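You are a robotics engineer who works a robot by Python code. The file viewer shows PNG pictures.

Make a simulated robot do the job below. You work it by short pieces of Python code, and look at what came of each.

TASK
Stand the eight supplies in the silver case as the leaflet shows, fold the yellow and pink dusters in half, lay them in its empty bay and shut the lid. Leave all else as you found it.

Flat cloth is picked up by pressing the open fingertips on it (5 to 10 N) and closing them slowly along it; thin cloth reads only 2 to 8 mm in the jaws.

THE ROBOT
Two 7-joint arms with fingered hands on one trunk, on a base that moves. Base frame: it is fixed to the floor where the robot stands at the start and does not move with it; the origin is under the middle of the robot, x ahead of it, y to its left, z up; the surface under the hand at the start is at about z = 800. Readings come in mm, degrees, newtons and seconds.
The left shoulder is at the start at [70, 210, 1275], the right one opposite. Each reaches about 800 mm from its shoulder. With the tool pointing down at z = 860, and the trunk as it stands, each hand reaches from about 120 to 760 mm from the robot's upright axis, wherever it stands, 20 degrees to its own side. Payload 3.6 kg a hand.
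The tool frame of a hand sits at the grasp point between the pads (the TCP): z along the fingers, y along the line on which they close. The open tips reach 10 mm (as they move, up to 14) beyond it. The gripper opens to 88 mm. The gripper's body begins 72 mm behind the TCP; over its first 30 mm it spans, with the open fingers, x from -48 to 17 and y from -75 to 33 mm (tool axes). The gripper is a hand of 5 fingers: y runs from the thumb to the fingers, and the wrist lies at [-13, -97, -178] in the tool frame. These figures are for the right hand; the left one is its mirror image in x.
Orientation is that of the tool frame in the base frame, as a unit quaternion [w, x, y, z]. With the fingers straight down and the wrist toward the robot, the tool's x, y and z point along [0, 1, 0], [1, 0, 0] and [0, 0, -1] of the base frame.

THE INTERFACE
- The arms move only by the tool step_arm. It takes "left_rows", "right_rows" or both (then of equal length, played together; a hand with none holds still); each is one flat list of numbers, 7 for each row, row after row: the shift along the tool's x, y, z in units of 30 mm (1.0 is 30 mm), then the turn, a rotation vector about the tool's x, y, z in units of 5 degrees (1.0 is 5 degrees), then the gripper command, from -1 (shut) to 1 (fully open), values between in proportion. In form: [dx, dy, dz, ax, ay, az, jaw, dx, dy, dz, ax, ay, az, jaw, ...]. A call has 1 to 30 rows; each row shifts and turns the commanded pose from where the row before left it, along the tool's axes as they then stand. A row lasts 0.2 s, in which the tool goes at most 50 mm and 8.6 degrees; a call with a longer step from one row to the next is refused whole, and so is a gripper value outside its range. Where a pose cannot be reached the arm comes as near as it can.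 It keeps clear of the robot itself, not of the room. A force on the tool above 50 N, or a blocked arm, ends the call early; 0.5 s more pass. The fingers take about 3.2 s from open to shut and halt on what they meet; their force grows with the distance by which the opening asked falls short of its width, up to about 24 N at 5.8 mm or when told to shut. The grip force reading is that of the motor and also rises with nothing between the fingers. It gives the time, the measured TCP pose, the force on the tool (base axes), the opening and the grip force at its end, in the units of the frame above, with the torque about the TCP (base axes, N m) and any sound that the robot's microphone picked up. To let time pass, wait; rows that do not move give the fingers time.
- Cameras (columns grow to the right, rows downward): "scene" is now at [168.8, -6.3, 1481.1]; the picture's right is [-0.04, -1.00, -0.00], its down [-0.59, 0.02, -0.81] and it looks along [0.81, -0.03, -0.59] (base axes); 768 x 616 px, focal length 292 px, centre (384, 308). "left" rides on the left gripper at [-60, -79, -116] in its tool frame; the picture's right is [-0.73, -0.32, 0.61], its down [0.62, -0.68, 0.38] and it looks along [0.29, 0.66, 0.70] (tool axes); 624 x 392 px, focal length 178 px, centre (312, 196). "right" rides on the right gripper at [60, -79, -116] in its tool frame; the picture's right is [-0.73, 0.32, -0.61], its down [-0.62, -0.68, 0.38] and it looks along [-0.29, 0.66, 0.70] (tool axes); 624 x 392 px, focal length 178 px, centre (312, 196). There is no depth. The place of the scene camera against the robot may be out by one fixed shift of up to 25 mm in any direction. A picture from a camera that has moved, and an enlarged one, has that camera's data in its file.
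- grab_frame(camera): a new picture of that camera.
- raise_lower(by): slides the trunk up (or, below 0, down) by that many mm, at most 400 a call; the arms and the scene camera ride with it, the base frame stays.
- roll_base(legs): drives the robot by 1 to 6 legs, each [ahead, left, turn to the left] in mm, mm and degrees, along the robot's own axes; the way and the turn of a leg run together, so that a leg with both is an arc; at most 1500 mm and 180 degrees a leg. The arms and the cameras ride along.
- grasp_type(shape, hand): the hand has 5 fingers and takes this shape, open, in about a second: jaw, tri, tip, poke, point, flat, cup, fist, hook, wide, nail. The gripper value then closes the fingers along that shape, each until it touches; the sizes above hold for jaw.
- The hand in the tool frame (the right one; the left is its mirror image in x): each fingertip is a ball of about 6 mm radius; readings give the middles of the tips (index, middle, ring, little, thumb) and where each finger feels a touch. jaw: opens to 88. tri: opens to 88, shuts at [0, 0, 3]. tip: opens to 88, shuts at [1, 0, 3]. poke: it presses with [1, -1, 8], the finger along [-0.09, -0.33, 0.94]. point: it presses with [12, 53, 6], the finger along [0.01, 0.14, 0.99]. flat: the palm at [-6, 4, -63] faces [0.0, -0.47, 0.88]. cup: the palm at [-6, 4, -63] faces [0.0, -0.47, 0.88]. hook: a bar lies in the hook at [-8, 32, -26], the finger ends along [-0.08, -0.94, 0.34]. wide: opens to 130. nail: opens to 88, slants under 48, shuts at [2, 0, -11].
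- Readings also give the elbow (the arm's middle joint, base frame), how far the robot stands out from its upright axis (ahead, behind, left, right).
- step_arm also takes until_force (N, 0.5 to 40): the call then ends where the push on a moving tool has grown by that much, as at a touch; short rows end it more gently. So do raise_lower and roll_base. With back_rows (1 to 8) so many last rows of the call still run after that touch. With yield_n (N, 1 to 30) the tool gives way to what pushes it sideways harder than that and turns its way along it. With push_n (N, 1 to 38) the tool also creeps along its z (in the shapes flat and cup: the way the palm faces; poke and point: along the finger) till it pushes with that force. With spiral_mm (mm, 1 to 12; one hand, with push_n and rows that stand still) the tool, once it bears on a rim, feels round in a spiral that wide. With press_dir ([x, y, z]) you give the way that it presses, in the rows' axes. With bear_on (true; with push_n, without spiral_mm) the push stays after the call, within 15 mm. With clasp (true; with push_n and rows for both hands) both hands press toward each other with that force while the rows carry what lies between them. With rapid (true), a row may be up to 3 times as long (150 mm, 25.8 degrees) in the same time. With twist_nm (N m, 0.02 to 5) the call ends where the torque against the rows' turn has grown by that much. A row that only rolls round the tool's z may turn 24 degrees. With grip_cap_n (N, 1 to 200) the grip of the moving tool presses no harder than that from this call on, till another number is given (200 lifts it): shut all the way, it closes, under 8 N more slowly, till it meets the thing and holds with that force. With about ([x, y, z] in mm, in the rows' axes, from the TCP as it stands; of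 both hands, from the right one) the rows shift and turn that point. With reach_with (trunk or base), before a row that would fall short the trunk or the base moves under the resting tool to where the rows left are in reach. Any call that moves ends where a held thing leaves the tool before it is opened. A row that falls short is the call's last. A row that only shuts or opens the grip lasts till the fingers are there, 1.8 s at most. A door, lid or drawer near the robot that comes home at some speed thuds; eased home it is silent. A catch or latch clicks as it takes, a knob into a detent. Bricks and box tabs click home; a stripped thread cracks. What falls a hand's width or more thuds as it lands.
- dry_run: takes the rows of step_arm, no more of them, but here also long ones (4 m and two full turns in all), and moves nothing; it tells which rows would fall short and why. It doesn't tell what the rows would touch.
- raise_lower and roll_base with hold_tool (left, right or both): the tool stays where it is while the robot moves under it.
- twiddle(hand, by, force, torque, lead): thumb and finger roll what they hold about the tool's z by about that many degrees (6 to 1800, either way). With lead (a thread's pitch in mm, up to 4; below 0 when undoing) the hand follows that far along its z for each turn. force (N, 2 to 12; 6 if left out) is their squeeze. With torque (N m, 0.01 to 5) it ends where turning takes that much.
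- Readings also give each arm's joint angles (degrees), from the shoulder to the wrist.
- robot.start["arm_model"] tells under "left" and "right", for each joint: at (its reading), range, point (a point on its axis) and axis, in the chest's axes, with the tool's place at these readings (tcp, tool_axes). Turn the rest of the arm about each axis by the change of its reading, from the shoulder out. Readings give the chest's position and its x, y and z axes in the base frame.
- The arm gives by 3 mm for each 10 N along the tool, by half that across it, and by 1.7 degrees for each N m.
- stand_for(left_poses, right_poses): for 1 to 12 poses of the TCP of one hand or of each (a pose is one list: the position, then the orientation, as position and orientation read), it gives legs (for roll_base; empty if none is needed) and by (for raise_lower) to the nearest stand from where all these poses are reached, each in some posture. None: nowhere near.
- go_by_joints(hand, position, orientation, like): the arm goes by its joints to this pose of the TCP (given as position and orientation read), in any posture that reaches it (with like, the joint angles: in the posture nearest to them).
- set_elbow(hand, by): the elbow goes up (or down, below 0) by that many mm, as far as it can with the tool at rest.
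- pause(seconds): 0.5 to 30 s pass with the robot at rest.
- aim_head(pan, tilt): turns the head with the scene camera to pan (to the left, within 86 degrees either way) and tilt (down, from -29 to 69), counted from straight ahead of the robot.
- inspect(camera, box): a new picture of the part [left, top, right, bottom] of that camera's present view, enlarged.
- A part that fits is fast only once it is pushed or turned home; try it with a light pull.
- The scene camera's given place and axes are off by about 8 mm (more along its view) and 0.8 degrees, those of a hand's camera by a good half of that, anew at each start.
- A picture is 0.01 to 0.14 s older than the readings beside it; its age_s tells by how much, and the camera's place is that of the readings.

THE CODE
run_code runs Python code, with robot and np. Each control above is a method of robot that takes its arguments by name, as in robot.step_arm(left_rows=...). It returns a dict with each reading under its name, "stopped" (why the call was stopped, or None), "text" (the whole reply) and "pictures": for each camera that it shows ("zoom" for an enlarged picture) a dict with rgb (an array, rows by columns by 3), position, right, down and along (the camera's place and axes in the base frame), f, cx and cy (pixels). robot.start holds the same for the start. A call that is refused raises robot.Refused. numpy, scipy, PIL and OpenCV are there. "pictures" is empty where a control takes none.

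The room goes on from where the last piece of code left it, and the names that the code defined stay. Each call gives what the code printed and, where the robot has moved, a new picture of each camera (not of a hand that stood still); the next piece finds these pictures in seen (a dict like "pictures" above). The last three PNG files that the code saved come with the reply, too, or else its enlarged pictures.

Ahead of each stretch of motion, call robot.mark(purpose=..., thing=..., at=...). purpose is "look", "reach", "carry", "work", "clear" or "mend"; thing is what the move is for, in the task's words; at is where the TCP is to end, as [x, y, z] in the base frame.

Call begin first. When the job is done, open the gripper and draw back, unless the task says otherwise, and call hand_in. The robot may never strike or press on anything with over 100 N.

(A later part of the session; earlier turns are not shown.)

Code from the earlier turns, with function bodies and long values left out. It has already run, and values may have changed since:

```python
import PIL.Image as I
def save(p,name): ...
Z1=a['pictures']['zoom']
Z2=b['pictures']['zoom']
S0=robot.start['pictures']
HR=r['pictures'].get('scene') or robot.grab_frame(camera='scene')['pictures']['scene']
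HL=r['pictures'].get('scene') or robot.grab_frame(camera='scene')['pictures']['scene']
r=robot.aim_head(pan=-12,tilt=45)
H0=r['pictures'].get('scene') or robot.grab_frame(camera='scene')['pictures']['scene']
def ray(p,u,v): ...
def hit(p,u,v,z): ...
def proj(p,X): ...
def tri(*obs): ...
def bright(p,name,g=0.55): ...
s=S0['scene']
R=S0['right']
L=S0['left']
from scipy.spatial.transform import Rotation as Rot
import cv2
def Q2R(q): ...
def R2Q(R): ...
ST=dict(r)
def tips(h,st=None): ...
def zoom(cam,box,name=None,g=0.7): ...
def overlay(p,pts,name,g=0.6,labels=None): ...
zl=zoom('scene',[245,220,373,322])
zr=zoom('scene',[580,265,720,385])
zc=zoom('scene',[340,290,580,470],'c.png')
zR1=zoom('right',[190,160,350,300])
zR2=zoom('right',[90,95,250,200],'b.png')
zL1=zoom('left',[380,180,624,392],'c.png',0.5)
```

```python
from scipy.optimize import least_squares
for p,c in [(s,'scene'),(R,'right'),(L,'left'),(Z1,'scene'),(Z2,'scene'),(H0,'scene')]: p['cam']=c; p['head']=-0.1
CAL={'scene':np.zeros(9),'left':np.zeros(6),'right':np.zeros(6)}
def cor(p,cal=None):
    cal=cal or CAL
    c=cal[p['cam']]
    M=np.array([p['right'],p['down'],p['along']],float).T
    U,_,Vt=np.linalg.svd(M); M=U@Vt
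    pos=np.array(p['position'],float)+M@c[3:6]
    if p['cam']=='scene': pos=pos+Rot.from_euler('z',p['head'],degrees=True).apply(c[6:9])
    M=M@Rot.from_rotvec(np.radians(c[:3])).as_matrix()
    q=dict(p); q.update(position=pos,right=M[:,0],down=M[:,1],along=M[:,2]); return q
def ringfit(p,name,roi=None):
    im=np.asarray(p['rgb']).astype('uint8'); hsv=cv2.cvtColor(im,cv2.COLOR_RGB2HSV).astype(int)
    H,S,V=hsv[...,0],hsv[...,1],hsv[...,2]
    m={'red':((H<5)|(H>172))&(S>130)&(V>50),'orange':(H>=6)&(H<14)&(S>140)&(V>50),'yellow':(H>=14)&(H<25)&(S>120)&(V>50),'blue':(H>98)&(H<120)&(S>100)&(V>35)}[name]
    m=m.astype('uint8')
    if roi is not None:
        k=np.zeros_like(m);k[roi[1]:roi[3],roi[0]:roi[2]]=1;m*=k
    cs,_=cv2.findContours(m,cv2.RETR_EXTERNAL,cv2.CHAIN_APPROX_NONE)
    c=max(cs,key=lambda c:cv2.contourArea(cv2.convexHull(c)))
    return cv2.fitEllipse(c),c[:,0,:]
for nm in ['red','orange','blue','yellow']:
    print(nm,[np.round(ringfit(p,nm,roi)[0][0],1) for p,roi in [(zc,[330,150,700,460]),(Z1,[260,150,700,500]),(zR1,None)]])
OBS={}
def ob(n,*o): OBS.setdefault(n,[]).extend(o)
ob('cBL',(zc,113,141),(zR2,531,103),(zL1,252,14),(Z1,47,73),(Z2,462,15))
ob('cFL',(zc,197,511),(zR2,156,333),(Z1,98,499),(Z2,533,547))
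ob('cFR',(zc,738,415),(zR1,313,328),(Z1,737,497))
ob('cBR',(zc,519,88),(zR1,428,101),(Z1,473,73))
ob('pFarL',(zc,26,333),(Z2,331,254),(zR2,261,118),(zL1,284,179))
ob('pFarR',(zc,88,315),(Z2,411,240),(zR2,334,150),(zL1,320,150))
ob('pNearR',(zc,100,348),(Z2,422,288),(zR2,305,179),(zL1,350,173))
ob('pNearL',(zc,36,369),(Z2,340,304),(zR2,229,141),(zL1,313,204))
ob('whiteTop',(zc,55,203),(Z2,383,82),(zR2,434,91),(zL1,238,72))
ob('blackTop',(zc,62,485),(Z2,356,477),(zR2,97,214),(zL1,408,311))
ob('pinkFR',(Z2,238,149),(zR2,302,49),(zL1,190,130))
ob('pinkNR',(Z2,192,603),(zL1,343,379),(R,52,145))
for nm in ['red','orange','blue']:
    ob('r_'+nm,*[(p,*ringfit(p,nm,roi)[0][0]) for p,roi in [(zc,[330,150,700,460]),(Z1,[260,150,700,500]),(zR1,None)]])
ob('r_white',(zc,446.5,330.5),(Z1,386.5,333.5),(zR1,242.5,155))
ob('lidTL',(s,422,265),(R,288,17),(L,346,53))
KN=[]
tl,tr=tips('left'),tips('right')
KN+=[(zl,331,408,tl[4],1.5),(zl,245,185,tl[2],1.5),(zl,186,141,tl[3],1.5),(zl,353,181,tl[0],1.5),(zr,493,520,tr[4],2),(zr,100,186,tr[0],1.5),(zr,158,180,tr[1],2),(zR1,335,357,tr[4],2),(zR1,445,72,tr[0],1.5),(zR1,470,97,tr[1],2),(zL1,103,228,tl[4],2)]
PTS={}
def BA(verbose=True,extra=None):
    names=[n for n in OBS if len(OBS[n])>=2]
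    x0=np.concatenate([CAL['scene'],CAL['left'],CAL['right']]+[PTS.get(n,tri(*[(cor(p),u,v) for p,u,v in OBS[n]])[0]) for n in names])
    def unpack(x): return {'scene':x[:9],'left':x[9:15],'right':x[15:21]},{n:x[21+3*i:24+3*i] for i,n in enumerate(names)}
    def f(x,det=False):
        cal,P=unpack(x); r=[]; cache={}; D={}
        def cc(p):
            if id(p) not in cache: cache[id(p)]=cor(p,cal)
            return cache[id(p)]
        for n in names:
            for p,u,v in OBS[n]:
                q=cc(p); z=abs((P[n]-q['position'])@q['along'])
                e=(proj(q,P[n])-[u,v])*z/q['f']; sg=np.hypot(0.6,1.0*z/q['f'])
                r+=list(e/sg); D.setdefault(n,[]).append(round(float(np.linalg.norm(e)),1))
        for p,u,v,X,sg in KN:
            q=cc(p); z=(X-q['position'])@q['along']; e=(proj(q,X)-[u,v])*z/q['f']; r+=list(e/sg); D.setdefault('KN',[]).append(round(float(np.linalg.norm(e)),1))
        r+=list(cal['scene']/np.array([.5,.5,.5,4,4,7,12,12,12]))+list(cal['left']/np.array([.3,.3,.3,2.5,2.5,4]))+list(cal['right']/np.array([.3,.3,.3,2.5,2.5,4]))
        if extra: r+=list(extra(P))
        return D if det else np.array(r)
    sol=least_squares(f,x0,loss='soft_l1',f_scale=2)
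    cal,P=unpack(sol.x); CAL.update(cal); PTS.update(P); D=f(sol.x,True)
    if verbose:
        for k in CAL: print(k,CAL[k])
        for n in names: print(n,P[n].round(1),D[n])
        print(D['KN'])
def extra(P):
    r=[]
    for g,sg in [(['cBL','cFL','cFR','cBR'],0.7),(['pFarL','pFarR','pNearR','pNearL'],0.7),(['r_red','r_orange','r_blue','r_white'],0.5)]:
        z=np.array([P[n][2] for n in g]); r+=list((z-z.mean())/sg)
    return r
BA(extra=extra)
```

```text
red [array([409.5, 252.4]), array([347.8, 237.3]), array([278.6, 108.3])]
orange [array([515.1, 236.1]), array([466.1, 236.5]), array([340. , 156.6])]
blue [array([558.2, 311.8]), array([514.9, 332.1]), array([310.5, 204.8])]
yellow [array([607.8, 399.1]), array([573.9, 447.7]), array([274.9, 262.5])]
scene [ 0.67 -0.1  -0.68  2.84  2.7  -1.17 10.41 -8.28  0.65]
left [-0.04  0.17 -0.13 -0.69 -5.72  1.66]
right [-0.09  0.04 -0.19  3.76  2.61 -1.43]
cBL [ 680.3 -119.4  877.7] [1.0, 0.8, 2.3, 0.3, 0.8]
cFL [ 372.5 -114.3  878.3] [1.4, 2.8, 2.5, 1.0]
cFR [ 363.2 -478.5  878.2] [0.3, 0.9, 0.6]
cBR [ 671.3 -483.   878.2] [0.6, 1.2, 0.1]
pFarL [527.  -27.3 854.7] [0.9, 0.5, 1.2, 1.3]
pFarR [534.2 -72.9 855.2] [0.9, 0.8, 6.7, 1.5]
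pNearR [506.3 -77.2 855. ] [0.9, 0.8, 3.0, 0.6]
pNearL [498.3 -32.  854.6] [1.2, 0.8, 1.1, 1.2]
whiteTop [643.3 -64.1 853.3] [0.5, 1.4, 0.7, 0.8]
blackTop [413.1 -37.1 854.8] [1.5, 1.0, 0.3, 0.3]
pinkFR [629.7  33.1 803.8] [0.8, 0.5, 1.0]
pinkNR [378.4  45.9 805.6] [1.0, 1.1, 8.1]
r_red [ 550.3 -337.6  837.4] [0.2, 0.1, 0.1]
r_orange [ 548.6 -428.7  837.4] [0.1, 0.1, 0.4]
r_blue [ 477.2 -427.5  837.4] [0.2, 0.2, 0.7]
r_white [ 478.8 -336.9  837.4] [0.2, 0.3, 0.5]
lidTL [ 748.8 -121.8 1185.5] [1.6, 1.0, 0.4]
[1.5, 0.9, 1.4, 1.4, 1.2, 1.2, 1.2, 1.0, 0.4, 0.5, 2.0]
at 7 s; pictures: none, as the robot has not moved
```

```python
zs=zoom('scene',[430,315,530,395],'a.png')
zp=zoom('scene',[470,0,700,260],'b.png',0.45)
zq=zoom('right',[340,0,624,200],'c.png',0.45)
def fitcirc(P):
    A=np.c_[2*P[:,0],2*P[:,1],np.ones(len(P))]; c=np.linalg.lstsq(A,(P[:,:2]**2).sum(1),rcond=None)[0]
    return c[:2],np.sqrt(c[2]+c[0]**2+c[1]**2)
for nm in ['red','orange','blue','yellow']:
    for p,roi in [(zc,[330,150,700,460]),(Z1,[260,150,700,500]),(zR1,None)]:
        e,c=ringfit(p,nm,roi); q=cor(p); c=cv2.convexHull(c)[:,0,:]
        P=np.array([hit(q,u+.5,v+.5,837.4) for u,v in c]); print(nm,*fitcirc(P))
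h=cor(H0)
print('legs',hit(h,468,512,0),hit(h,218,570,0))
print('table',hit(h,14,555,801),hit(h,564,447,801),hit(h,150,313,801))
```

```text
red [ 550.62 -337.93] 27.171102306096117
red [ 550.65 -337.85] 27.13118922010052
red [ 550.92 -338.82] 26.724908396000682
orange [ 548.68 -429.19] 23.906396234713732
orange [ 548.75 -429.02] 23.83910569048025
orange [ 549.21 -429.53] 23.426212105076093
blue [ 477.07 -427.7 ] 21.076351580530403
blue [ 477.3  -427.62] 21.12798165924256
blue [ 478.32 -428.3 ] 20.661424106162773
yellow [ 405.88 -426.29] 31.106169652762787
yellow [ 405.83 -426.22] 31.243203063243445
yellow [ 407.74 -427.14] 30.450867976777914
legs [ 362.47 -443.04   -0.  ] [377.45 543.75   0.  ]
table [350.8  575.63 801.  ] [ 323.7  -473.11  801.  ] [945.45 557.15 801.  ]
at 7 s; pictures: a.png, b.png, c.png
```

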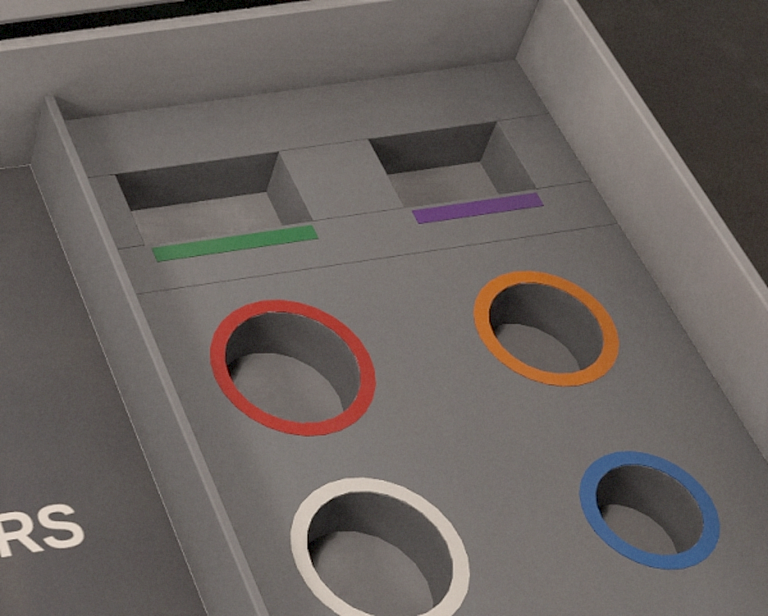

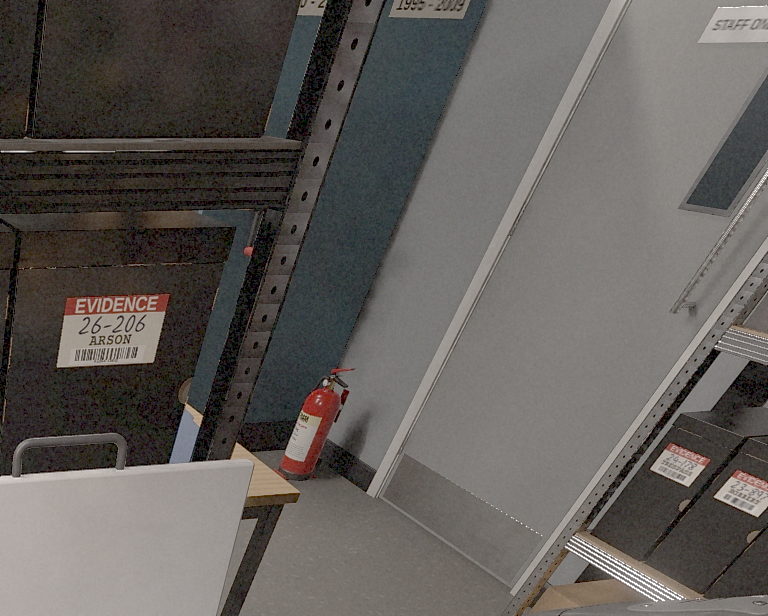

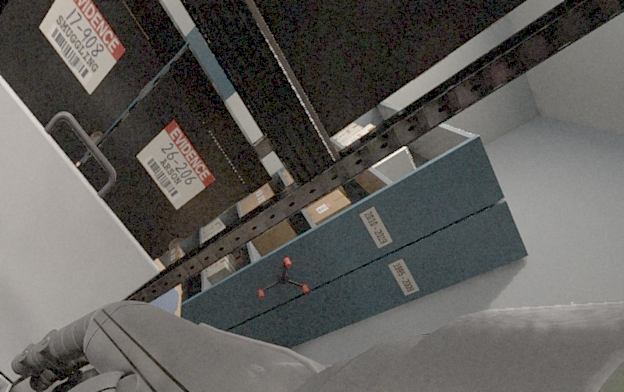

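```python
q=cor(zs); ZI=837.4
for n,pts in dict(green=[(115,175),(279,151),(314,221),(144,245)],purple=[(369,139),(497,121),(536,189),(405,207)]).items():
    P=np.array([hit(q,u,v,ZI) for u,v in pts]); print(n,P[:,:2].round(1).tolist(),P.mean(0))
def zat(q,u,v,xy):
    o,d=ray(q,u,v); t=((np.array(xy)-o[:2])@d[:2])/(d[:2]@d[:2]); return o+t*d
print('floor',zat(q,267,191,hit(q,279,151,ZI)[:2]),zat(q,481,161,hit(q,497,121,ZI)[:2]))
print('red inner',fitcirc(np.array([hit(q,u,v,ZI) for u,v in [(224,355),(278,311),(360,378),(308,423),(240,322),(340,335),(345,413),(250,403)]])))
print('white inner',fitcirc(np.array([hit(q,u,v,ZI) for u,v in [(307,540),(357,491),(453,568),(322,502),(430,518)]])))
print('blue inner',fitcirc(np.array([hit(q,u,v,ZI) for u,v in [(595,497),(633,464),(704,523),(665,555)]])))
print('or inner',fitcirc(np.array([hit(q,u,v,ZI) for u,v in [(488,315),(528,282),(603,342),(565,374)]])))
print('divider top',hit(q,50,98,855), zat(q,50,98,hit(q,60,121,ZI)[:2]),'bay corner',hit(q,32,165,805))
a,b=cor(zp),cor(zq)
print('label',tri((a,168,294),(b,215,178)),tri((a,68,297),(b,174,119)))
print('post at beam',tri((a,302,143),(b,340,158)))
print('handle',tri((a,17,476),(b,48,131)),tri((a,120,468),(b,103,196)),tri((a,70,438),(b,93,145)))
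print('lidTR',tri((a,254,461),(b,163,273)))
print('wood table corner',tri((cor(H0),550,208),(cor(s),607,277)), hit(cor(H0),550,208,750))
HR['cam']='scene';HR['head']=-.1;HL['cam']='scene';HL['head']=-.1
print('stool',hit(cor(HR),346,367,0),hit(cor(HR),387,375,0),'desk',hit(cor(HR),650,318,750),hit(cor(HR),767,425,750), 'woodleg',hit(cor(HR),220,423,0))
print('counter',hit(cor(HL),197,385,0),hit(cor(HL),60,600,0))
z2=cor(Z2)
print('purple bottom',zat(z2,341,350,PTS['pNearL'][:2]),zat(z2,420,335,PTS['pNearR'][:2]))
for n,pts,z in [('white',[(352,84),(415,84),(383,56),(384,109)],853.3),('black',[(316,478),(398,476),(356,431),(357,523)],854.8)]:
    print(n,fitcirc(np.array([hit(z2,u,v,z) for u,v in pts])))
```

```text
green [[641.0, -308.1], [640.2, -370.9], [607.2, -370.3], [608.7, -307.1]] [ 624.29 -339.1   837.4 ]
purple [[639.2, -405.7], [638.2, -456.1], [605.4, -454.9], [606.8, -404.8]] [ 622.42 -430.39  837.4 ]
floor [ 640.09 -371.08  814.58] [ 638.11 -456.24  814.61]
red inner (array([ 550.66, -337.88]), np.float64(22.61975098497433))
white inner (array([ 479.53, -336.7 ]), np.float64(22.372571718201364))
blue inner (array([ 477.17, -427.79]), np.float64(16.528431564128145))
or inner (array([ 548.72, -429.03]), np.float64(18.992614074404223))
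divider top [ 666.58 -289.7   855.  ] [ 671.9  -292.4   848.57] bay corner [ 676.56 -292.82  805.  ]
label (array([ 976.7, -494.6, 1270.8]), [1.9, 1.9]) (array([ 977.3, -377.1, 1271.6]), [2.5, 2.5])
post at beam (array([ 936.7, -574.3, 1401.1]), [2.5, 2.5])
handle (array([ 742.4, -254.7, 1187.9]), [0.3, 0.3]) (array([ 744.9, -356.6, 1187. ]), [0.6, 0.6]) (array([ 753.9, -305.2, 1213.6]), [0.7, 0.7])
lidTR (array([ 737.5, -490.5, 1185.6]), [0.1, 0.1])
wood table corner (array([ 1344.7, -1108.7,   812.4]), [3.0, 3.0]) [ 1460.48 -1217.35   750.  ]
stool [  860.08 -1831.97     0.  ] [  521.47 -1830.68     0.  ] desk [ -915.53 -1804.85   750.  ] [ -917.87 -1083.68   750.  ] woodleg [ 1410.03 -1101.48     0.  ]
counter [-974.42 1956.33    0.  ] [-1027.86   779.1      0.  ]
purple bottom [498.26 -32.13 801.92] [505.92 -79.02 801.12]
white (array([645.05, -64.39]), np.float64(20.929675653873034))
black (array([412.97, -37.05]), np.float64(20.224343549631676))
at 7 s; pictures: none, as the robot has not moved
```

```python
from scipy.spatial.transform import Slerp
from scipy.interpolate import PchipInterpolator
def DOWN(yaw,pitch=0,roll=0):
    # tool y toward heading yaw; pitch>0 tips the fingers forward (wrist lower); roll about tool y
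    R0=np.array([[0,1,0],[1,0,0],[0,0,-1.]]).T
    return Rot.from_euler('z',yaw,degrees=True).as_matrix()@R0@Rot.from_euler('x',-pitch,degrees=True).as_matrix()@Rot.from_euler('y',roll,degrees=True).as_matrix()
JAW={'left':1.0,'right':1.0}
def jw(mm,full=88.): return float(np.clip(mm/full*2-1,-1,1))
def pose(h): return np.array(ST[h+'_position'],float),Q2R(ST[h+'_orientation'])
def upd(r):
    for k,v in r.items():
        if k!='pictures': ST[k]=v
    for c,p in r.get('pictures',{}).items():
        p['cam']=c; p['head']=ST['robot x, y, heading'][2]; LAST[c]=p
    return r
LAST={}
def traj(h,wps,v=40,w=7.0,n=None,ease=True,start=None):
    p0,R0=start or pose(h); P=[p0];Rs=[R0]
    for p,Rr in wps:
        P.append(np.array(p,float) if p is not None else P[-1]); Rs.append(Rr if Rr is not None else Rs[-1])
    P=np.array(P); RR=Rot.from_matrix(np.array(Rs))
    seg=[max(np.linalg.norm(P[i+1]-P[i])/v,np.degrees((RR[i].inv()*RR[i+1]).magnitude())/w,1e-3) for i in range(len(P)-1)]
    t=np.r_[0,np.cumsum(seg)]
    f=PchipInterpolator(t,P) if len(P)>2 else (lambda x: P[0]+np.outer(x/t[-1],P[1]-P[0]))
    sl=Slerp(t,RR)
    tt=np.linspace(0,t[-1],400); pp=f(tt); rr=sl(tt)
    ds=np.maximum(np.linalg.norm(np.diff(pp,axis=0),axis=1)/v,np.degrees((rr[:-1].inv()*rr[1:]).magnitude())/w)+1e-9
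    S=np.r_[0,np.cumsum(ds)]
    N=n or max(1,int(np.ceil(S[-1]+(2 if ease else 0))))
    k=np.arange(N)
    wt=np.minimum(1,np.minimum((k+1)/3,(N-k)/3)) if ease else np.ones(N)
    ts=np.clip(np.interp(np.cumsum(wt)/wt.sum()*S[-1],S,tt),0,t[-1])
    return list(zip(f(ts),sl(ts).as_matrix()))
def rows(h,T,jaw=None,start=None):
    p,Rm=start or pose(h); out=[]
    js=[JAW[h] if jaw is None else jaw]*len(T) if not isinstance(jaw,(list,np.ndarray)) else list(jaw)
    for (q,Rq),j in zip(T,js):
        out+=list(Rm.T@(q-p)/30)+list(np.degrees(Rot.from_matrix(Rm.T@Rq).as_rotvec())/5)+[j]; p,Rm=q,Rq
    return [float(x) for x in out]
def show(r=None,hs=('left','right')):
    if r is not None and r.get('stopped'): print('STOPPED',r['stopped'])
    for h in hs:
        p,Rm=pose(h); print(h,p,'yaw %.1f'%np.degrees(np.arctan2(Rm[1,1],Rm[0,1])),'z',Rm[:,2].round(3),'F',ST[h+'_contact_force'],'w',ST[h+'_width'],'g',ST[h+'_finger_force'],'el',ST[h+'_elbow'],'q',ST[h+'_joint angles'])
    if r is not None:
        known=set(k for k in robot.start)
        for line in r['text'].split('\n'):
            if line.split(':')[0] not in known: print('  >',line)
def play(TL=None,TR=None,jl=None,jr=None,dry=False,**kw):
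    N=max(len(TL or []),len(TR or [])); r=None
    def pad(T,j,h):
        T=T+[T[-1]]*(N-len(T)); j=JAW[h] if j is None else j
        j=list(j)+[j[-1]]*(N-len(j)) if isinstance(j,(list,np.ndarray)) else [j]*N
        return T,j
    a={}
    if TL: TL,jl=pad(TL,jl,'left'); a['left_rows']=rows('left',TL,jl)
    if TR: TR,jr=pad(TR,jr,'right'); a['right_rows']=rows('right',TR,jr)
    for i in range(0,N,30):
        b={k:v[7*i:7*(i+30)] for k,v in a.items()}
        if dry: r=robot.dry_run(**b); print(N,r['text']); return r
        r=upd(robot.step_arm(**b,**kw))
        if TL: JAW['left']=jl[min(N,i+30)-1]
        if TR: JAW['right']=jr[min(N,i+30)-1]
        if r['stopped']: break
    return r
def go(h,wps,jaw=None,v=40,w=7,n=None,ease=True,**kw):
    T=traj(h,wps,v,w,n,ease)
    return play(TL=T,jl=jaw,**kw) if h=='left' else play(TR=T,jr=jaw,**kw)
def hold(h,n,jaw=None,**kw):
    T=[pose(h)]*n
    return play(TL=T,jl=jaw,**kw) if h=='left' else play(TR=T,jr=jaw,**kw)
# arm model
AM=robot.start['arm_model']
def fk(h,q,chest=None,head=None):
    m=AM[h]; T=np.eye(4); pts=[]
    for i in range(7):
        p=np.array(m['point'][i]); pts.append((T@np.r_[p,1])[:3])
        ax=np.array(m['axis'][i]); ax/=np.linalg.norm(ax)
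        Rm=Rot.from_rotvec(ax*np.radians(q[i]-m['at'][i])).as_matrix(); A=np.eye(4);A[:3,:3]=Rm;A[:3,3]=p-Rm@p; T=T@A
    tcp=(T@np.r_[m['tcp'],1])[:3]; Rt=T[:3,:3]@np.array(m['tool_axes']).T
    c=np.array(ST['chest position'] if chest is None else chest,float)
    C=np.array(ST['chest axes']).T if head is None else Rot.from_euler('z',head,degrees=True).as_matrix()
    return C@tcp+c,C@Rt,np.array(pts)@C.T+c
for h in ('left','right'): print(fk(h,ST[h+'_joint angles'])[0],ST[h+'_position'],fk(h,ST[h+'_joint angles'])[2][3],ST[h+'_elbow'])
print(DOWN(0,20)[:,2])
go('right',[([450,-130,1010],DOWN(8)),([516,-52,910],DOWN(9.5)),([516,-52,843],None),([516,-52,950],None),([600,-400,950],DOWN(0)),([622,-430,856],DOWN(-1.3))],dry=True,v=50)
```

```text
[ 559.22   20.79 1184.5 ] [561.8, 19.6, 1183.5] [ 339.36  296.39 1397.96] [339.0, 296.0, 1398.0]
[ 318.75 -348.77 1221.86] [320.9, -350.0, 1220.8] [ -47.36 -474.84 1381.26] [-48.0, -475.0, 1381.0]
[ 0.34  0.   -0.94]
25 right hand would fall short: row 2, 3, 4, 5, 6, 7 (row 2: joint 4 at its end (1 is at the shoulder); short by 33.0 mm and 1.0 degrees; another posture of the arm reaches the last pose; with reach_with the robot looks for a place from which the rows are in reach)
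right fingertips at the last pose, as now bent (base frame): [[670.0, -425.0, 855.0], [671.0, -439.0, 854.0], [671.0, -453.0, 857.0], [668.0, -466.0, 873.0], [571.0, -428.0, 856.0]]
at 7 s; pictures: scene
```

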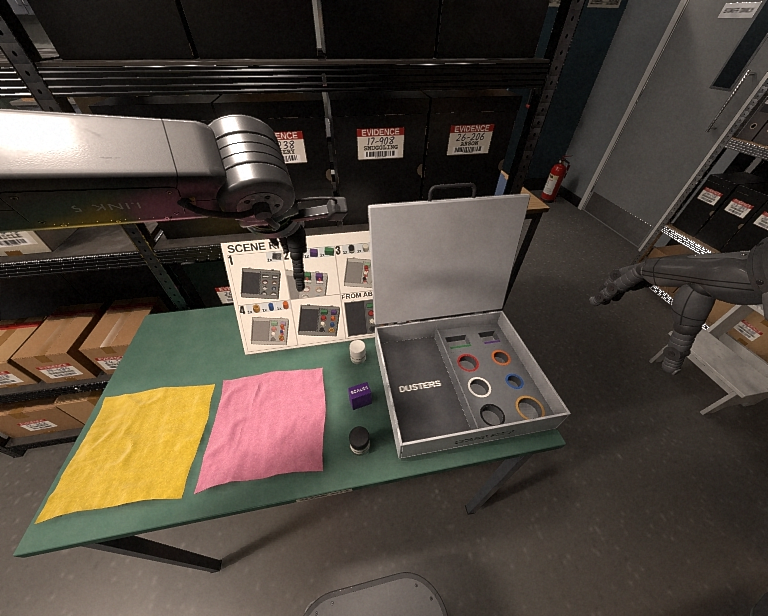

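```python
W=[([410,-320,1150],DOWN(2)),([495,-130,985],DOWN(8)),([516.5,-52.4,905],DOWN(9.5))]
go('right',W+[([516,-52,843],None),([516,-52,950],None),([600,-400,950],DOWN(0)),([622,-430,856],DOWN(-1.3))],dry=True,v=50)
```

```text
25 every row is in reach
right fingertips at the last pose, as now bent (base frame): [[670.0, -425.0, 856.0], [671.0, -439.0, 855.0], [671.0, -453.0, 858.0], [669.0, -466.0, 874.0], [571.0, -428.0, 856.0]]
at 7 s; pictures: scene
```

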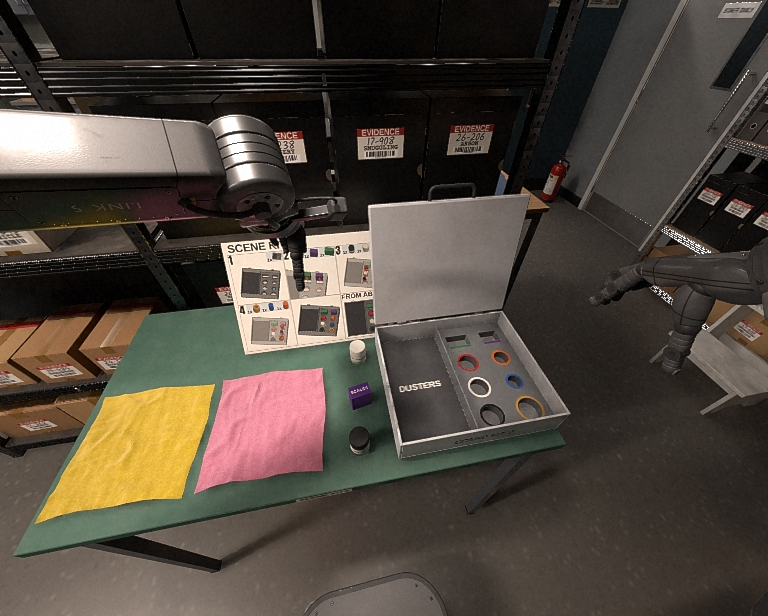

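```python
robot.mark(purpose='reach',thing='purple box (supply)',at=[516.5,-52.4,843])
r=upd(robot.grasp_type(shape='tri',hand='right')); print(ST['right_fingertips'],ST['right_width'])
r=go('right',W,jaw=jw(52)); show(r,['right']); print(ST['right_fingertips'])
PB=[PTS[k] for k in ['pFarL','pFarR','pNearR','pNearL']]
def zoomat(cam,X,half,name=None,g=0.7,pts=None,labels=None):
    p=upd(robot.grab_frame(camera=cam))['pictures'][cam]; u,v=proj(cor(p),X); H,Wd=p['rgb'].shape[:2]
    hx=half;hy=half*H/Wd
    u=np.clip(u,hx,Wd-hx);v=np.clip(v,hy,H-hy)
    z=zoom(cam,[u-hx,v-hy,u+hx,v+hy])
    if name: overlay(cor(z),pts if pts is not None else [],name,g,labels)
    return z
za=zoomat('right',[516,-52,875],110,'a.png',pts=PB+list(tips('right')))
```

```text
[[6.4, 48.9, 1.9], [-6.6, 49.9, 2.8], [-22.2, -5.2, -43.3], [-31.4, -6.7, -45.5], [-0.7, -50.6, 1.1]] 86.5
right [515.3 -51.3 905.2] yaw 9.5 z [ 0.   -0.01 -1.  ] F [0.1, -0.6, 0.6] w 52.3 g 0.1 el [301.0, -344.0, 1122.0] q [55.6, 31.1, -82.9, 102.8, 24.5, -70.0, 69.1]
  > right joints allow a turn about the tool's z of: [110.0, -130.0]
[[6.5, 30.7, 3.0], [-7.0, 31.7, 3.4], [-21.2, -6.2, -46.2], [-29.4, -5.3, -52.3], [0.5, -32.9, 3.1]]
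at 12 s; pictures: scene, right, a.png
```

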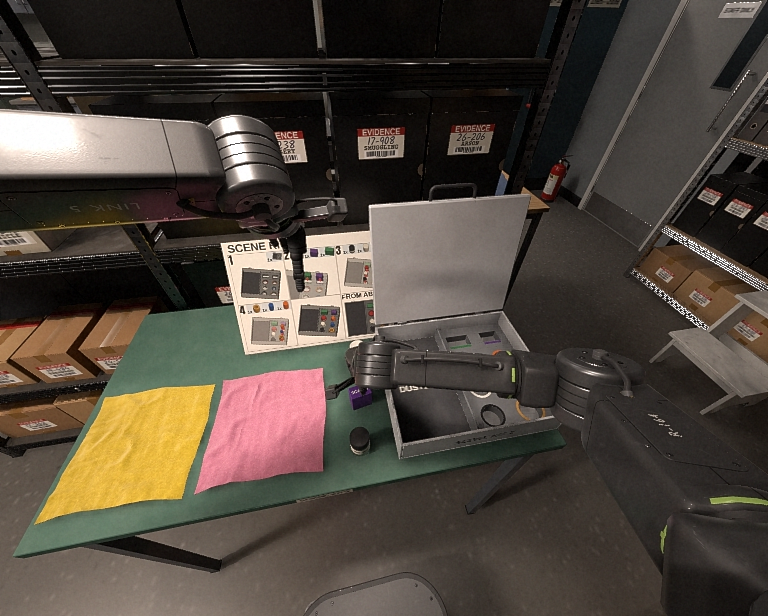

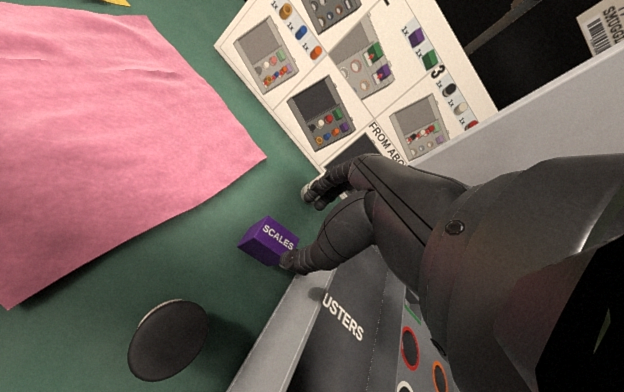

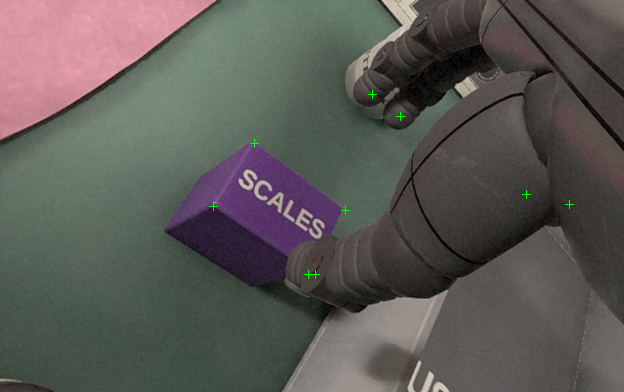

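```python
ob('pFarL',(za,254,142));ob('pFarR',(za,345,208));ob('pNearL',(za,213,205))
r=go('right',[([517,-52.3,843],DOWN(9.5))],v=25,until_force=8); show(r,['right'])
r=hold('right',1,jaw=-1,grip_cap_n=8); r=hold('right',2); show(r,['right']); print(ST['right_fingertips'])
za=zoomat('right',[516,-52,845],110,'a.png',pts=PB+list(tips('right')))
```

```text
right [517.  -52.4 843.1] yaw 9.5 z [-0.  0. -1.] F [-0.7, 1.0, 1.7] w 52.3 g 0.0 el [288.0, -332.0, 1095.0] q [49.8, 28.6, -84.2, 93.8, 18.6, -61.7, 69.8]
  > right joints allow a turn about the tool's z of: [110.0, -50.0]
right [517.2 -52.1 843.2] yaw 9.5 z [-0.  0. -1.] F [-0.4, 0.6, 1.8] w 23.9 g 8.2 el [288.0, -332.0, 1095.0] q [49.8, 28.6, -84.1, 93.7, 18.5, -61.7, 69.8]
  > left_mean force: [0.32, -0.72, 0.11]
  > right_mean force: [-0.56, 0.47, 1.46]
  > right_touch: [[7.3, 12.3, 4.8], [-7.3, 13.8, 3.0], -, -, [0.1, -16.8, 1.7]]
  > right joints allow a turn about the tool's z of: [110.0, -50.0]
[[8.1, 15.6, 3.7], [-7.7, 17.0, 2.9], [-21.2, -4.9, -53.9], [-30.7, -4.2, -59.2], [0.3, -20.6, 1.6]]
at 18 s; pictures: scene, right, a.png
```

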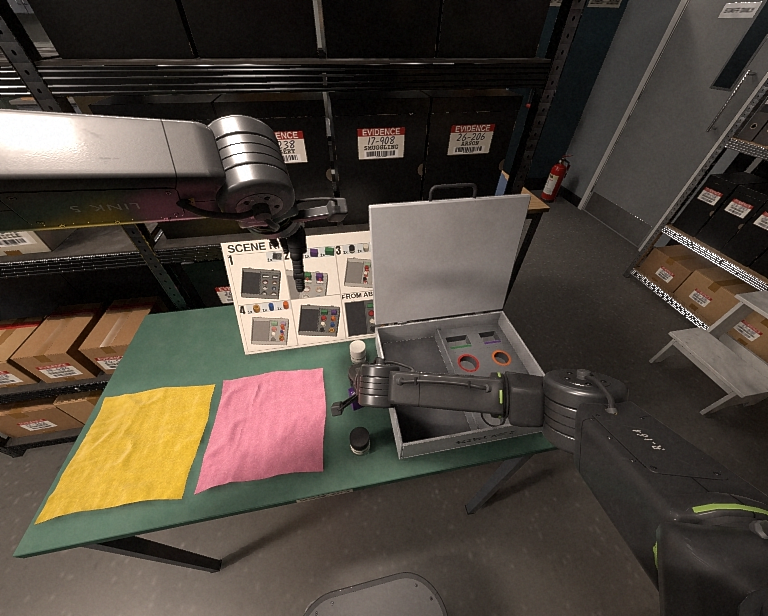

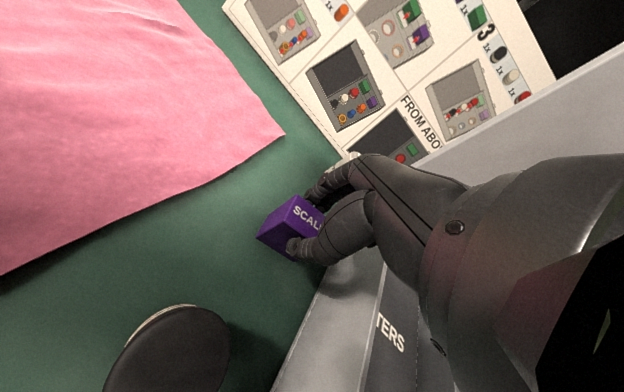

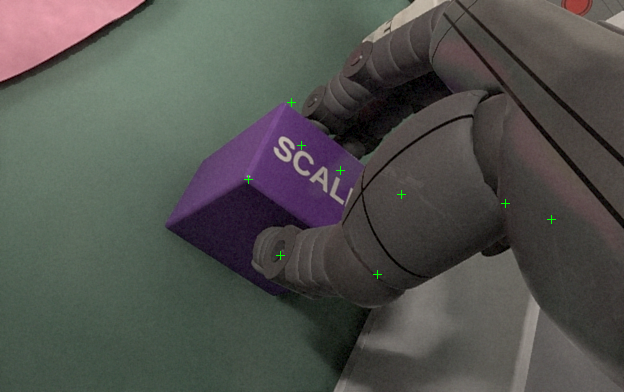

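```python
q=cor(za); p0,R0=pose('right')
for u,v,z in [(284,102,855),(247,180,855),(165,226,801.5),(274,295,801.5)]: print(R0.T@(hit(q,u,v,z)-p0))
robot.mark(purpose='carry',thing='purple box (supply)',at=[623.5,-430.4,856])
r=go('right',[([517,-54,915],None),([535,-130,950],DOWN(7)),([612,-390,945],DOWN(0)),([623.5,-430.4,892],DOWN(-1.3))]); show(r,['right'])
SL={'purple':np.array([[639.2,-405.7,ZI],[638.2,-456.1,ZI],[605.4,-454.9,ZI],[606.8,-404.8,ZI]]),'green':np.array([[641.0,-308.1,ZI],[640.2,-370.9,ZI],[607.2,-370.3,ZI],[608.7,-307.1,ZI]])}
za=zoomat('right',[622,-430,850],85,'a.png',pts=list(SL['purple'])+list(SL['green']))
zb=zoomat('scene',[622,-430,860],64,'b.png',pts=list(SL['purple'])+list(SL['green']))
```

```text
[ 24.8   11.53 -11.73]
[ 23.2  -16.02 -11.74]
[ 23.29 -15.84  41.76]
[-22.68 -14.32  41.63]
right [ 623.9 -430.1  891.8] yaw -1.3 z [ 0. -0. -1.] F [-0.2, 0.4, 0.4] w 22.6 g 8.0 el [249.0, -440.0, 1174.0] q [58.7, 53.6, -76.7, 60.3, 71.4, -33.6, 13.1]
  > right_touch: [[7.8, 12.6, 4.4], [-7.7, 12.7, 3.4], -, -, [-1.1, -16.4, 2.7]]
  > right joints allow a turn about the tool's z of: [90.0, 0.0]
at 22 s; pictures: scene, right, a.png, b.png
```

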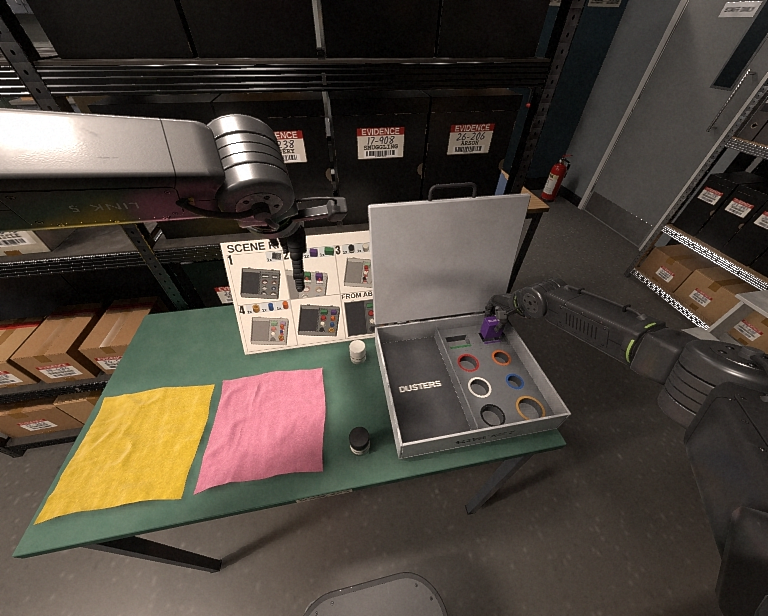

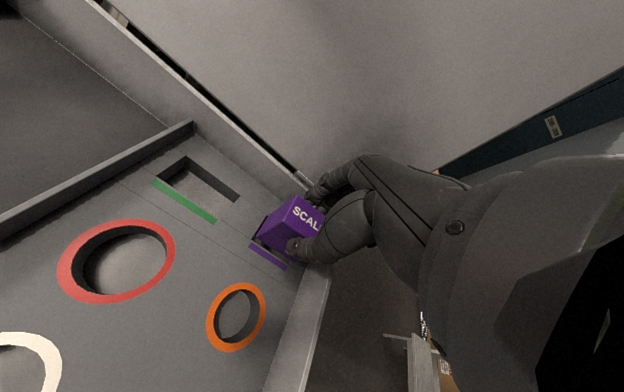

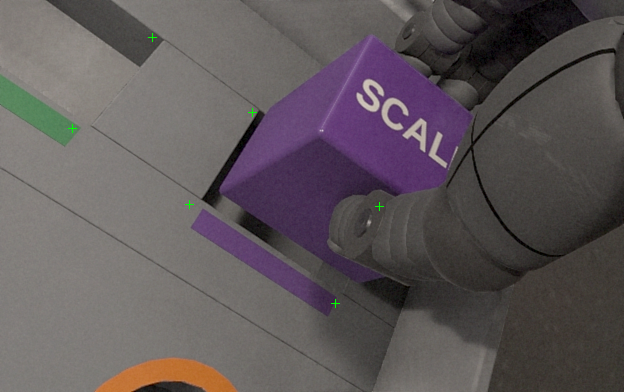

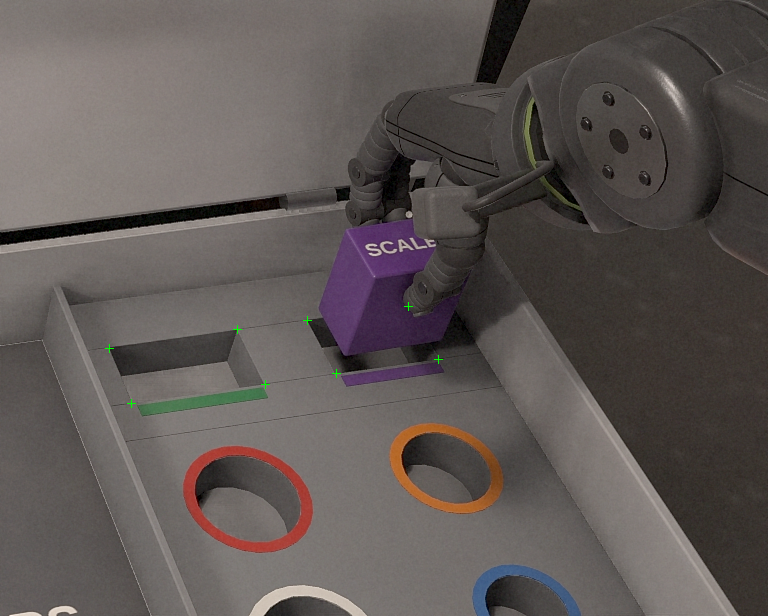

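```python
zf=LAST['right']
zg=zoom('right',[40,100,290,370],'a.png')
ob('sp_fl',(za,264,112),(zb,307,320),(zs,369,139)); ob('sp_nl',(za,201,200),(zb,337,373),(zs,405,207))
ob('sg_fr',(za,164,40),(zb,237,329),(zs,279,151)); ob('sg_nr',(za,90,125),(zb,265,384),(zs,314,221))
ob('b1_tfl',(za,371,35),(zb,347,229)); ob('b1_tnl',(za,321,131),(zb,374,277)); ob('b1_bnl',(za,220,190),(zb,345,355)); ob('b1_bnr',(za,362,283),(zb,444,341))
def ringc(p,nm,z,roi=None):
    e,c=ringfit(p,nm,roi); q=cor(p); c=cv2.convexHull(c)[:,0,:]
    P=np.array([hit(q,u+.5,v+.5,z) for u,v in c]); cc,rr=fitcirc(P); return proj(q,[*cc,z]),cc,rr
for nm in ['red','orange']:
    uv,cc,rr=ringc(zg,nm,ZI); print(nm,cc,rr); ob('r_'+nm,(zg,*uv))
def extra(P):
    r=[]
    for g,sg in [(['cBL','cFL','cFR','cBR'],0.7),(['pFarL','pFarR','pNearR','pNearL'],0.7),(['r_red','r_orange','r_blue','r_white','sp_fl','sp_nl','sg_fr','sg_nr'],0.4)]:
        z=np.array([P[n][2] for n in g]); r+=list((z-z.mean())/sg)
    return r
BA(extra=extra)
```

```text
red [ 554.92 -342.12] 26.24084322784579
orange [ 553.4  -430.68] 23.060209765436678
scene [ 0.73 -0.17 -0.72  3.06  2.76 -0.73  9.79 -8.61  0.61]
left [ 0.03  0.09 -0.22 -0.67 -5.88  2.12]
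right [-0.12  0.26 -0.28  3.24  2.47 -2.35]
cBL [ 683.1 -119.7  875. ] [1.1, 0.7, 2.2, 0.3, 0.9]
cFL [ 373.6 -114.8  875.6] [1.4, 3.2, 2.4, 1.1]
cFR [ 364.7 -480.7  875.4] [0.2, 0.7, 0.7]
cBR [ 674.8 -485.3  875.4] [0.6, 1.3, 0.3]
pFarL [528.4 -27.5 852.5] [1.0, 0.6, 1.3, 1.2, 0.2]
pFarR [535.9 -73.2 853.3] [1.0, 0.9, 6.5, 1.6, 0.5]
pNearR [507.7 -77.4 852.9] [0.9, 0.8, 2.8, 0.6]
pNearL [499.6 -32.2 852.5] [1.3, 0.9, 1.2, 1.0, 0.1]
whiteTop [645.8 -64.2 850.6] [0.5, 1.3, 0.6, 1.0]
blackTop [414.1 -37.3 852.5] [1.5, 0.9, 0.3, 0.3]
pinkFR [632.4  33.5 800.4] [0.9, 0.5, 1.2]
pinkNR [379.4  45.9 803.1] [1.0, 1.0, 7.8]
r_red [ 554.9 -340.7  831.2] [0.2, 0.4, 0.9, 0.3]
r_orange [ 553.2 -432.7  831.2] [0.0, 0.3, 0.8, 0.3]
r_blue [ 480.8 -431.2  831.3] [0.1, 0.2, 0.8]
r_white [ 482.3 -339.6  831.3] [0.2, 0.3, 0.5]
lidTL [ 749.5 -121.7 1185.7] [1.5, 1.0, 0.4]
sp_fl [ 644.9 -409.7  831.2] [0.7, 0.6, 0.3]
sp_nl [ 611.7 -408.4  831.3] [0.3, 0.5, 0.2]
sg_fr [ 645.3 -374.   831.3] [0.3, 0.3, 0.2]
sg_nr [ 612.2 -373.4  831.3] [0.3, 0.3, 0.1]
b1_tfl [ 635.8 -406.1  903. ] [0.2, 0.3]
b1_tnl [ 610.1 -407.2  899.8] [0.2, 0.2]
b1_bnl [ 610.4 -408.   846.5] [0.2, 0.3]
b1_bnr [ 612.1 -458.7  842.5] [0.3, 0.4]
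[1.5, 0.9, 1.3, 1.3, 1.3, 1.2, 1.2, 1.3, 0.4, 0.3, 1.4]
at 22 s; pictures: a.png
```

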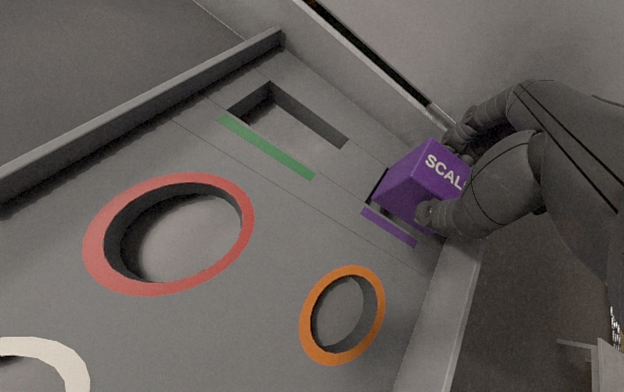

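```python
ZI=831.1
q=cor(zs)
for n,pts in dict(green=[(115,175),(279,151),(314,221),(144,245)],purple=[(369,139),(497,121),(536,189),(405,207)]).items():
    SL[n]=np.array([hit(q,u,v,ZI) for u,v in pts]); print(n,SL[n][:,:2].round(1).tolist(),SL[n].mean(0))
print('floor',zat(q,267,191,hit(q,279,151,ZI)[:2]))
q=cor(za); p0,R0=pose('right')
print('hand cam slot',hit(q,264,112,ZI),hit(q,201,200,ZI))
for u,v,z in [(371,35,p0[2]+9.8),(321,131,p0[2]+9.8),(220,190,p0[2]-43.2),(362,283,p0[2]-43.2)]: X=hit(q,u,v,z); print(X,R0.T@(X-p0))
q=cor(zb)
for u,v,z in [(347,229,p0[2]+9.8),(374,277,p0[2]+9.8),(345,355,p0[2]-43.2),(319,305,p0[2]-43.2),(444,341,p0[2]-43.2)]: X=hit(q,u,v,z); print('s',X,R0.T@(X-p0))
```

```text
green [[646.4, -310.7], [645.7, -374.2], [612.3, -373.5], [613.8, -309.8]] [ 629.55 -342.05  831.1 ]
purple [[644.7, -409.4], [643.8, -460.2], [610.6, -459.0], [612.0, -408.4]] [ 627.77 -434.25  831.1 ]
floor [ 645.58 -374.32  808.06]
hand cam slot [ 645.01 -410.44  831.1 ] [ 611.59 -408.21  831.1 ]
[ 636.72 -406.55  901.6 ] [23.82 12.33 -9.78]
[ 609.13 -406.58  901.6 ] [ 23.17 -15.25  -9.9 ]
[ 609.71 -407.35  848.6 ] [ 22.48 -14.88  43.11]
[ 609.68 -455.16  848.6 ] [-25.31 -13.84  43.18]
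s [ 637.33 -407.19  901.6 ] [23.19 12.95 -9.78]
s [ 608.42 -406.07  901.6 ] [ 23.66 -15.97  -9.9 ]
s [ 608.65 -406.82  848.6 ] [ 22.99 -15.96  43.1 ]
s [ 638.93 -408.09  848.6 ] [22.41 14.35 43.23]
s [ 607.61 -454.87  848.6 ] [-25.08 -15.91  43.17]
at 22 s; pictures: none, as the robot has not moved
```

```python
r=go('right',[([628,-433.5,880],DOWN(-1.8)),([628.1,-433.6,874],None),([628.1,-433.6,848],None)],v=6,ease=False,until_force=4); show(r,['right'])
za=zoomat('right',[622,-430,850],85,'a.png',pts=list(SL['purple'])+list(SL['green']))
zb=zoomat('scene',[622,-430,860],64,'b.png',pts=list(SL['purple'])+list(SL['green']))
```

```text
STOPPED stopped in row 8 (right hand): the force on the tool changed by as much as was asked; the commanded pose now lies on the row's line, as far along as the tool got
right [ 627.7 -433.3  860. ] yaw -1.8 z [ 0.  0. -1.] F [-0.5, -0.2, 0.5] w 22.6 g 7.7 el [259.0, -423.0, 1157.0] q [56.0, 48.8, -75.4, 51.7, 75.0, -30.4, 7.0]
  > right_touch: [[8.2, 13.5, 2.3], [-8.1, 12.2, 2.7], -, -, [-0.7, -16.8, 3.1]]
  > right joints allow a turn about the tool's z of: [0.0, 0.0]
  > stopped in row 8 (right hand): the force on the tool changed by as much as was asked; the commanded pose now lies on the row's line, as far along as the tool got
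at 24 s; pictures: scene, right, a.png, b.png
```

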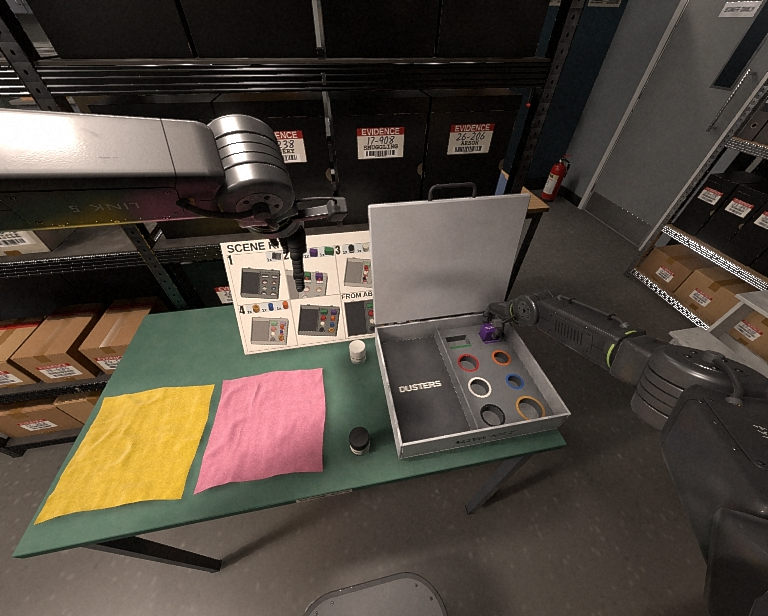

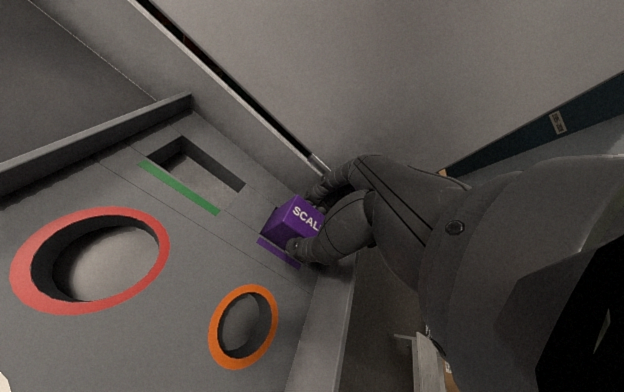

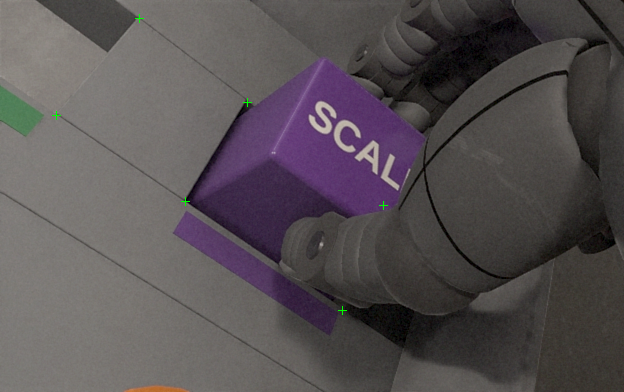

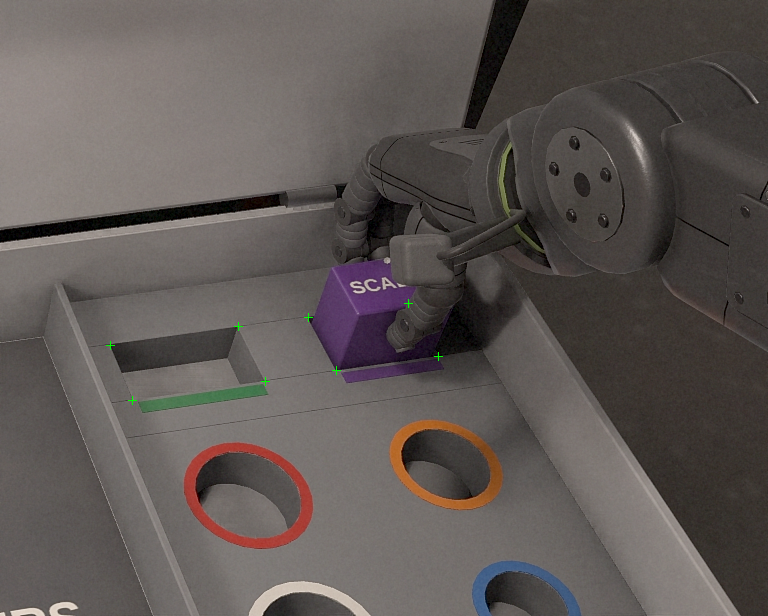

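```python
r=go('right',[([628.0,-433.6,848],None)],v=3,ease=False,until_force=5); show(r,['right'])
```

```text
STOPPED stopped in row 4 (right hand): the force on the tool changed by as much as was asked; the commanded pose now lies on the row's line, as far along as the tool got
right [ 627.1 -434.2  856.5] yaw -1.8 z [ 0. -0. -1.] F [-3.0, 0.4, 0.6] w 21.8 g 8.0 el [260.0, -421.0, 1154.0] q [55.6, 48.3, -75.1, 50.7, 75.5, -29.9, 6.1]
  > right_touch: [[6.1, 11.7, 3.5], [-6.9, 11.5, 4.2], -, -, [-0.4, -17.2, 3.9]]
  > right joints allow a turn about the tool's z of: [0.0, 0.0]
  > stopped in row 4 (right hand): the force on the tool changed by as much as was asked; the commanded pose now lies on the row's line, as far along as the tool got
at 25 s; pictures: scene, right
```

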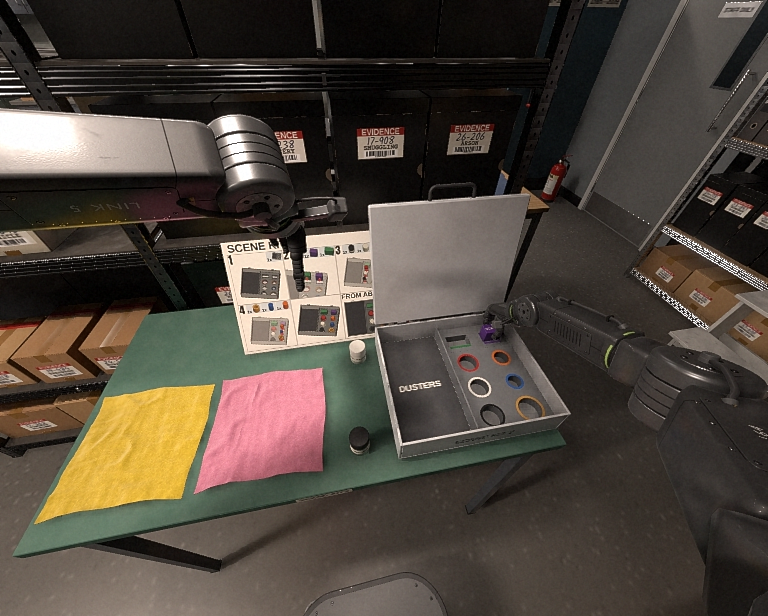

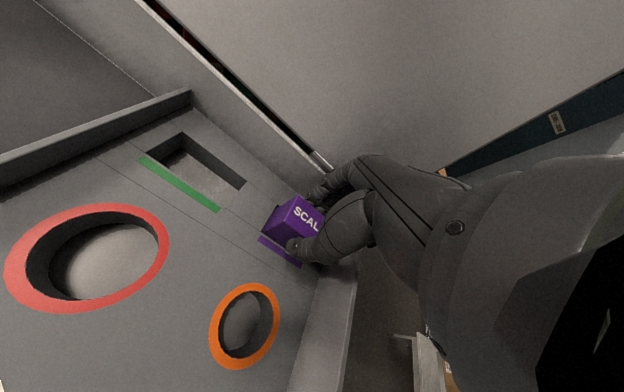

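```python
za=zoomat('right',[635,-430,870],70,'a.png',g=0.5)
zb=zoomat('scene',[635,-430,880],40,'b.png',g=0.5)
zl_=zoomat('left',[635,-430,880],60,'c.png',g=0.45)
print(ST['right_fingertips'],ST['right_ft_torque'])
q=cor(za); p0,R0=pose('right')
```

```text
[[6.3, 16.3, 2.9], [-7.1, 16.1, 4.1], [-21.6, -4.5, -55.0], [-30.7, -4.2, -59.2], [-1.2, -22.0, 3.4]] [-0.04, -0.09, -0.01]
at 25 s; pictures: a.png, b.png, c.png
```

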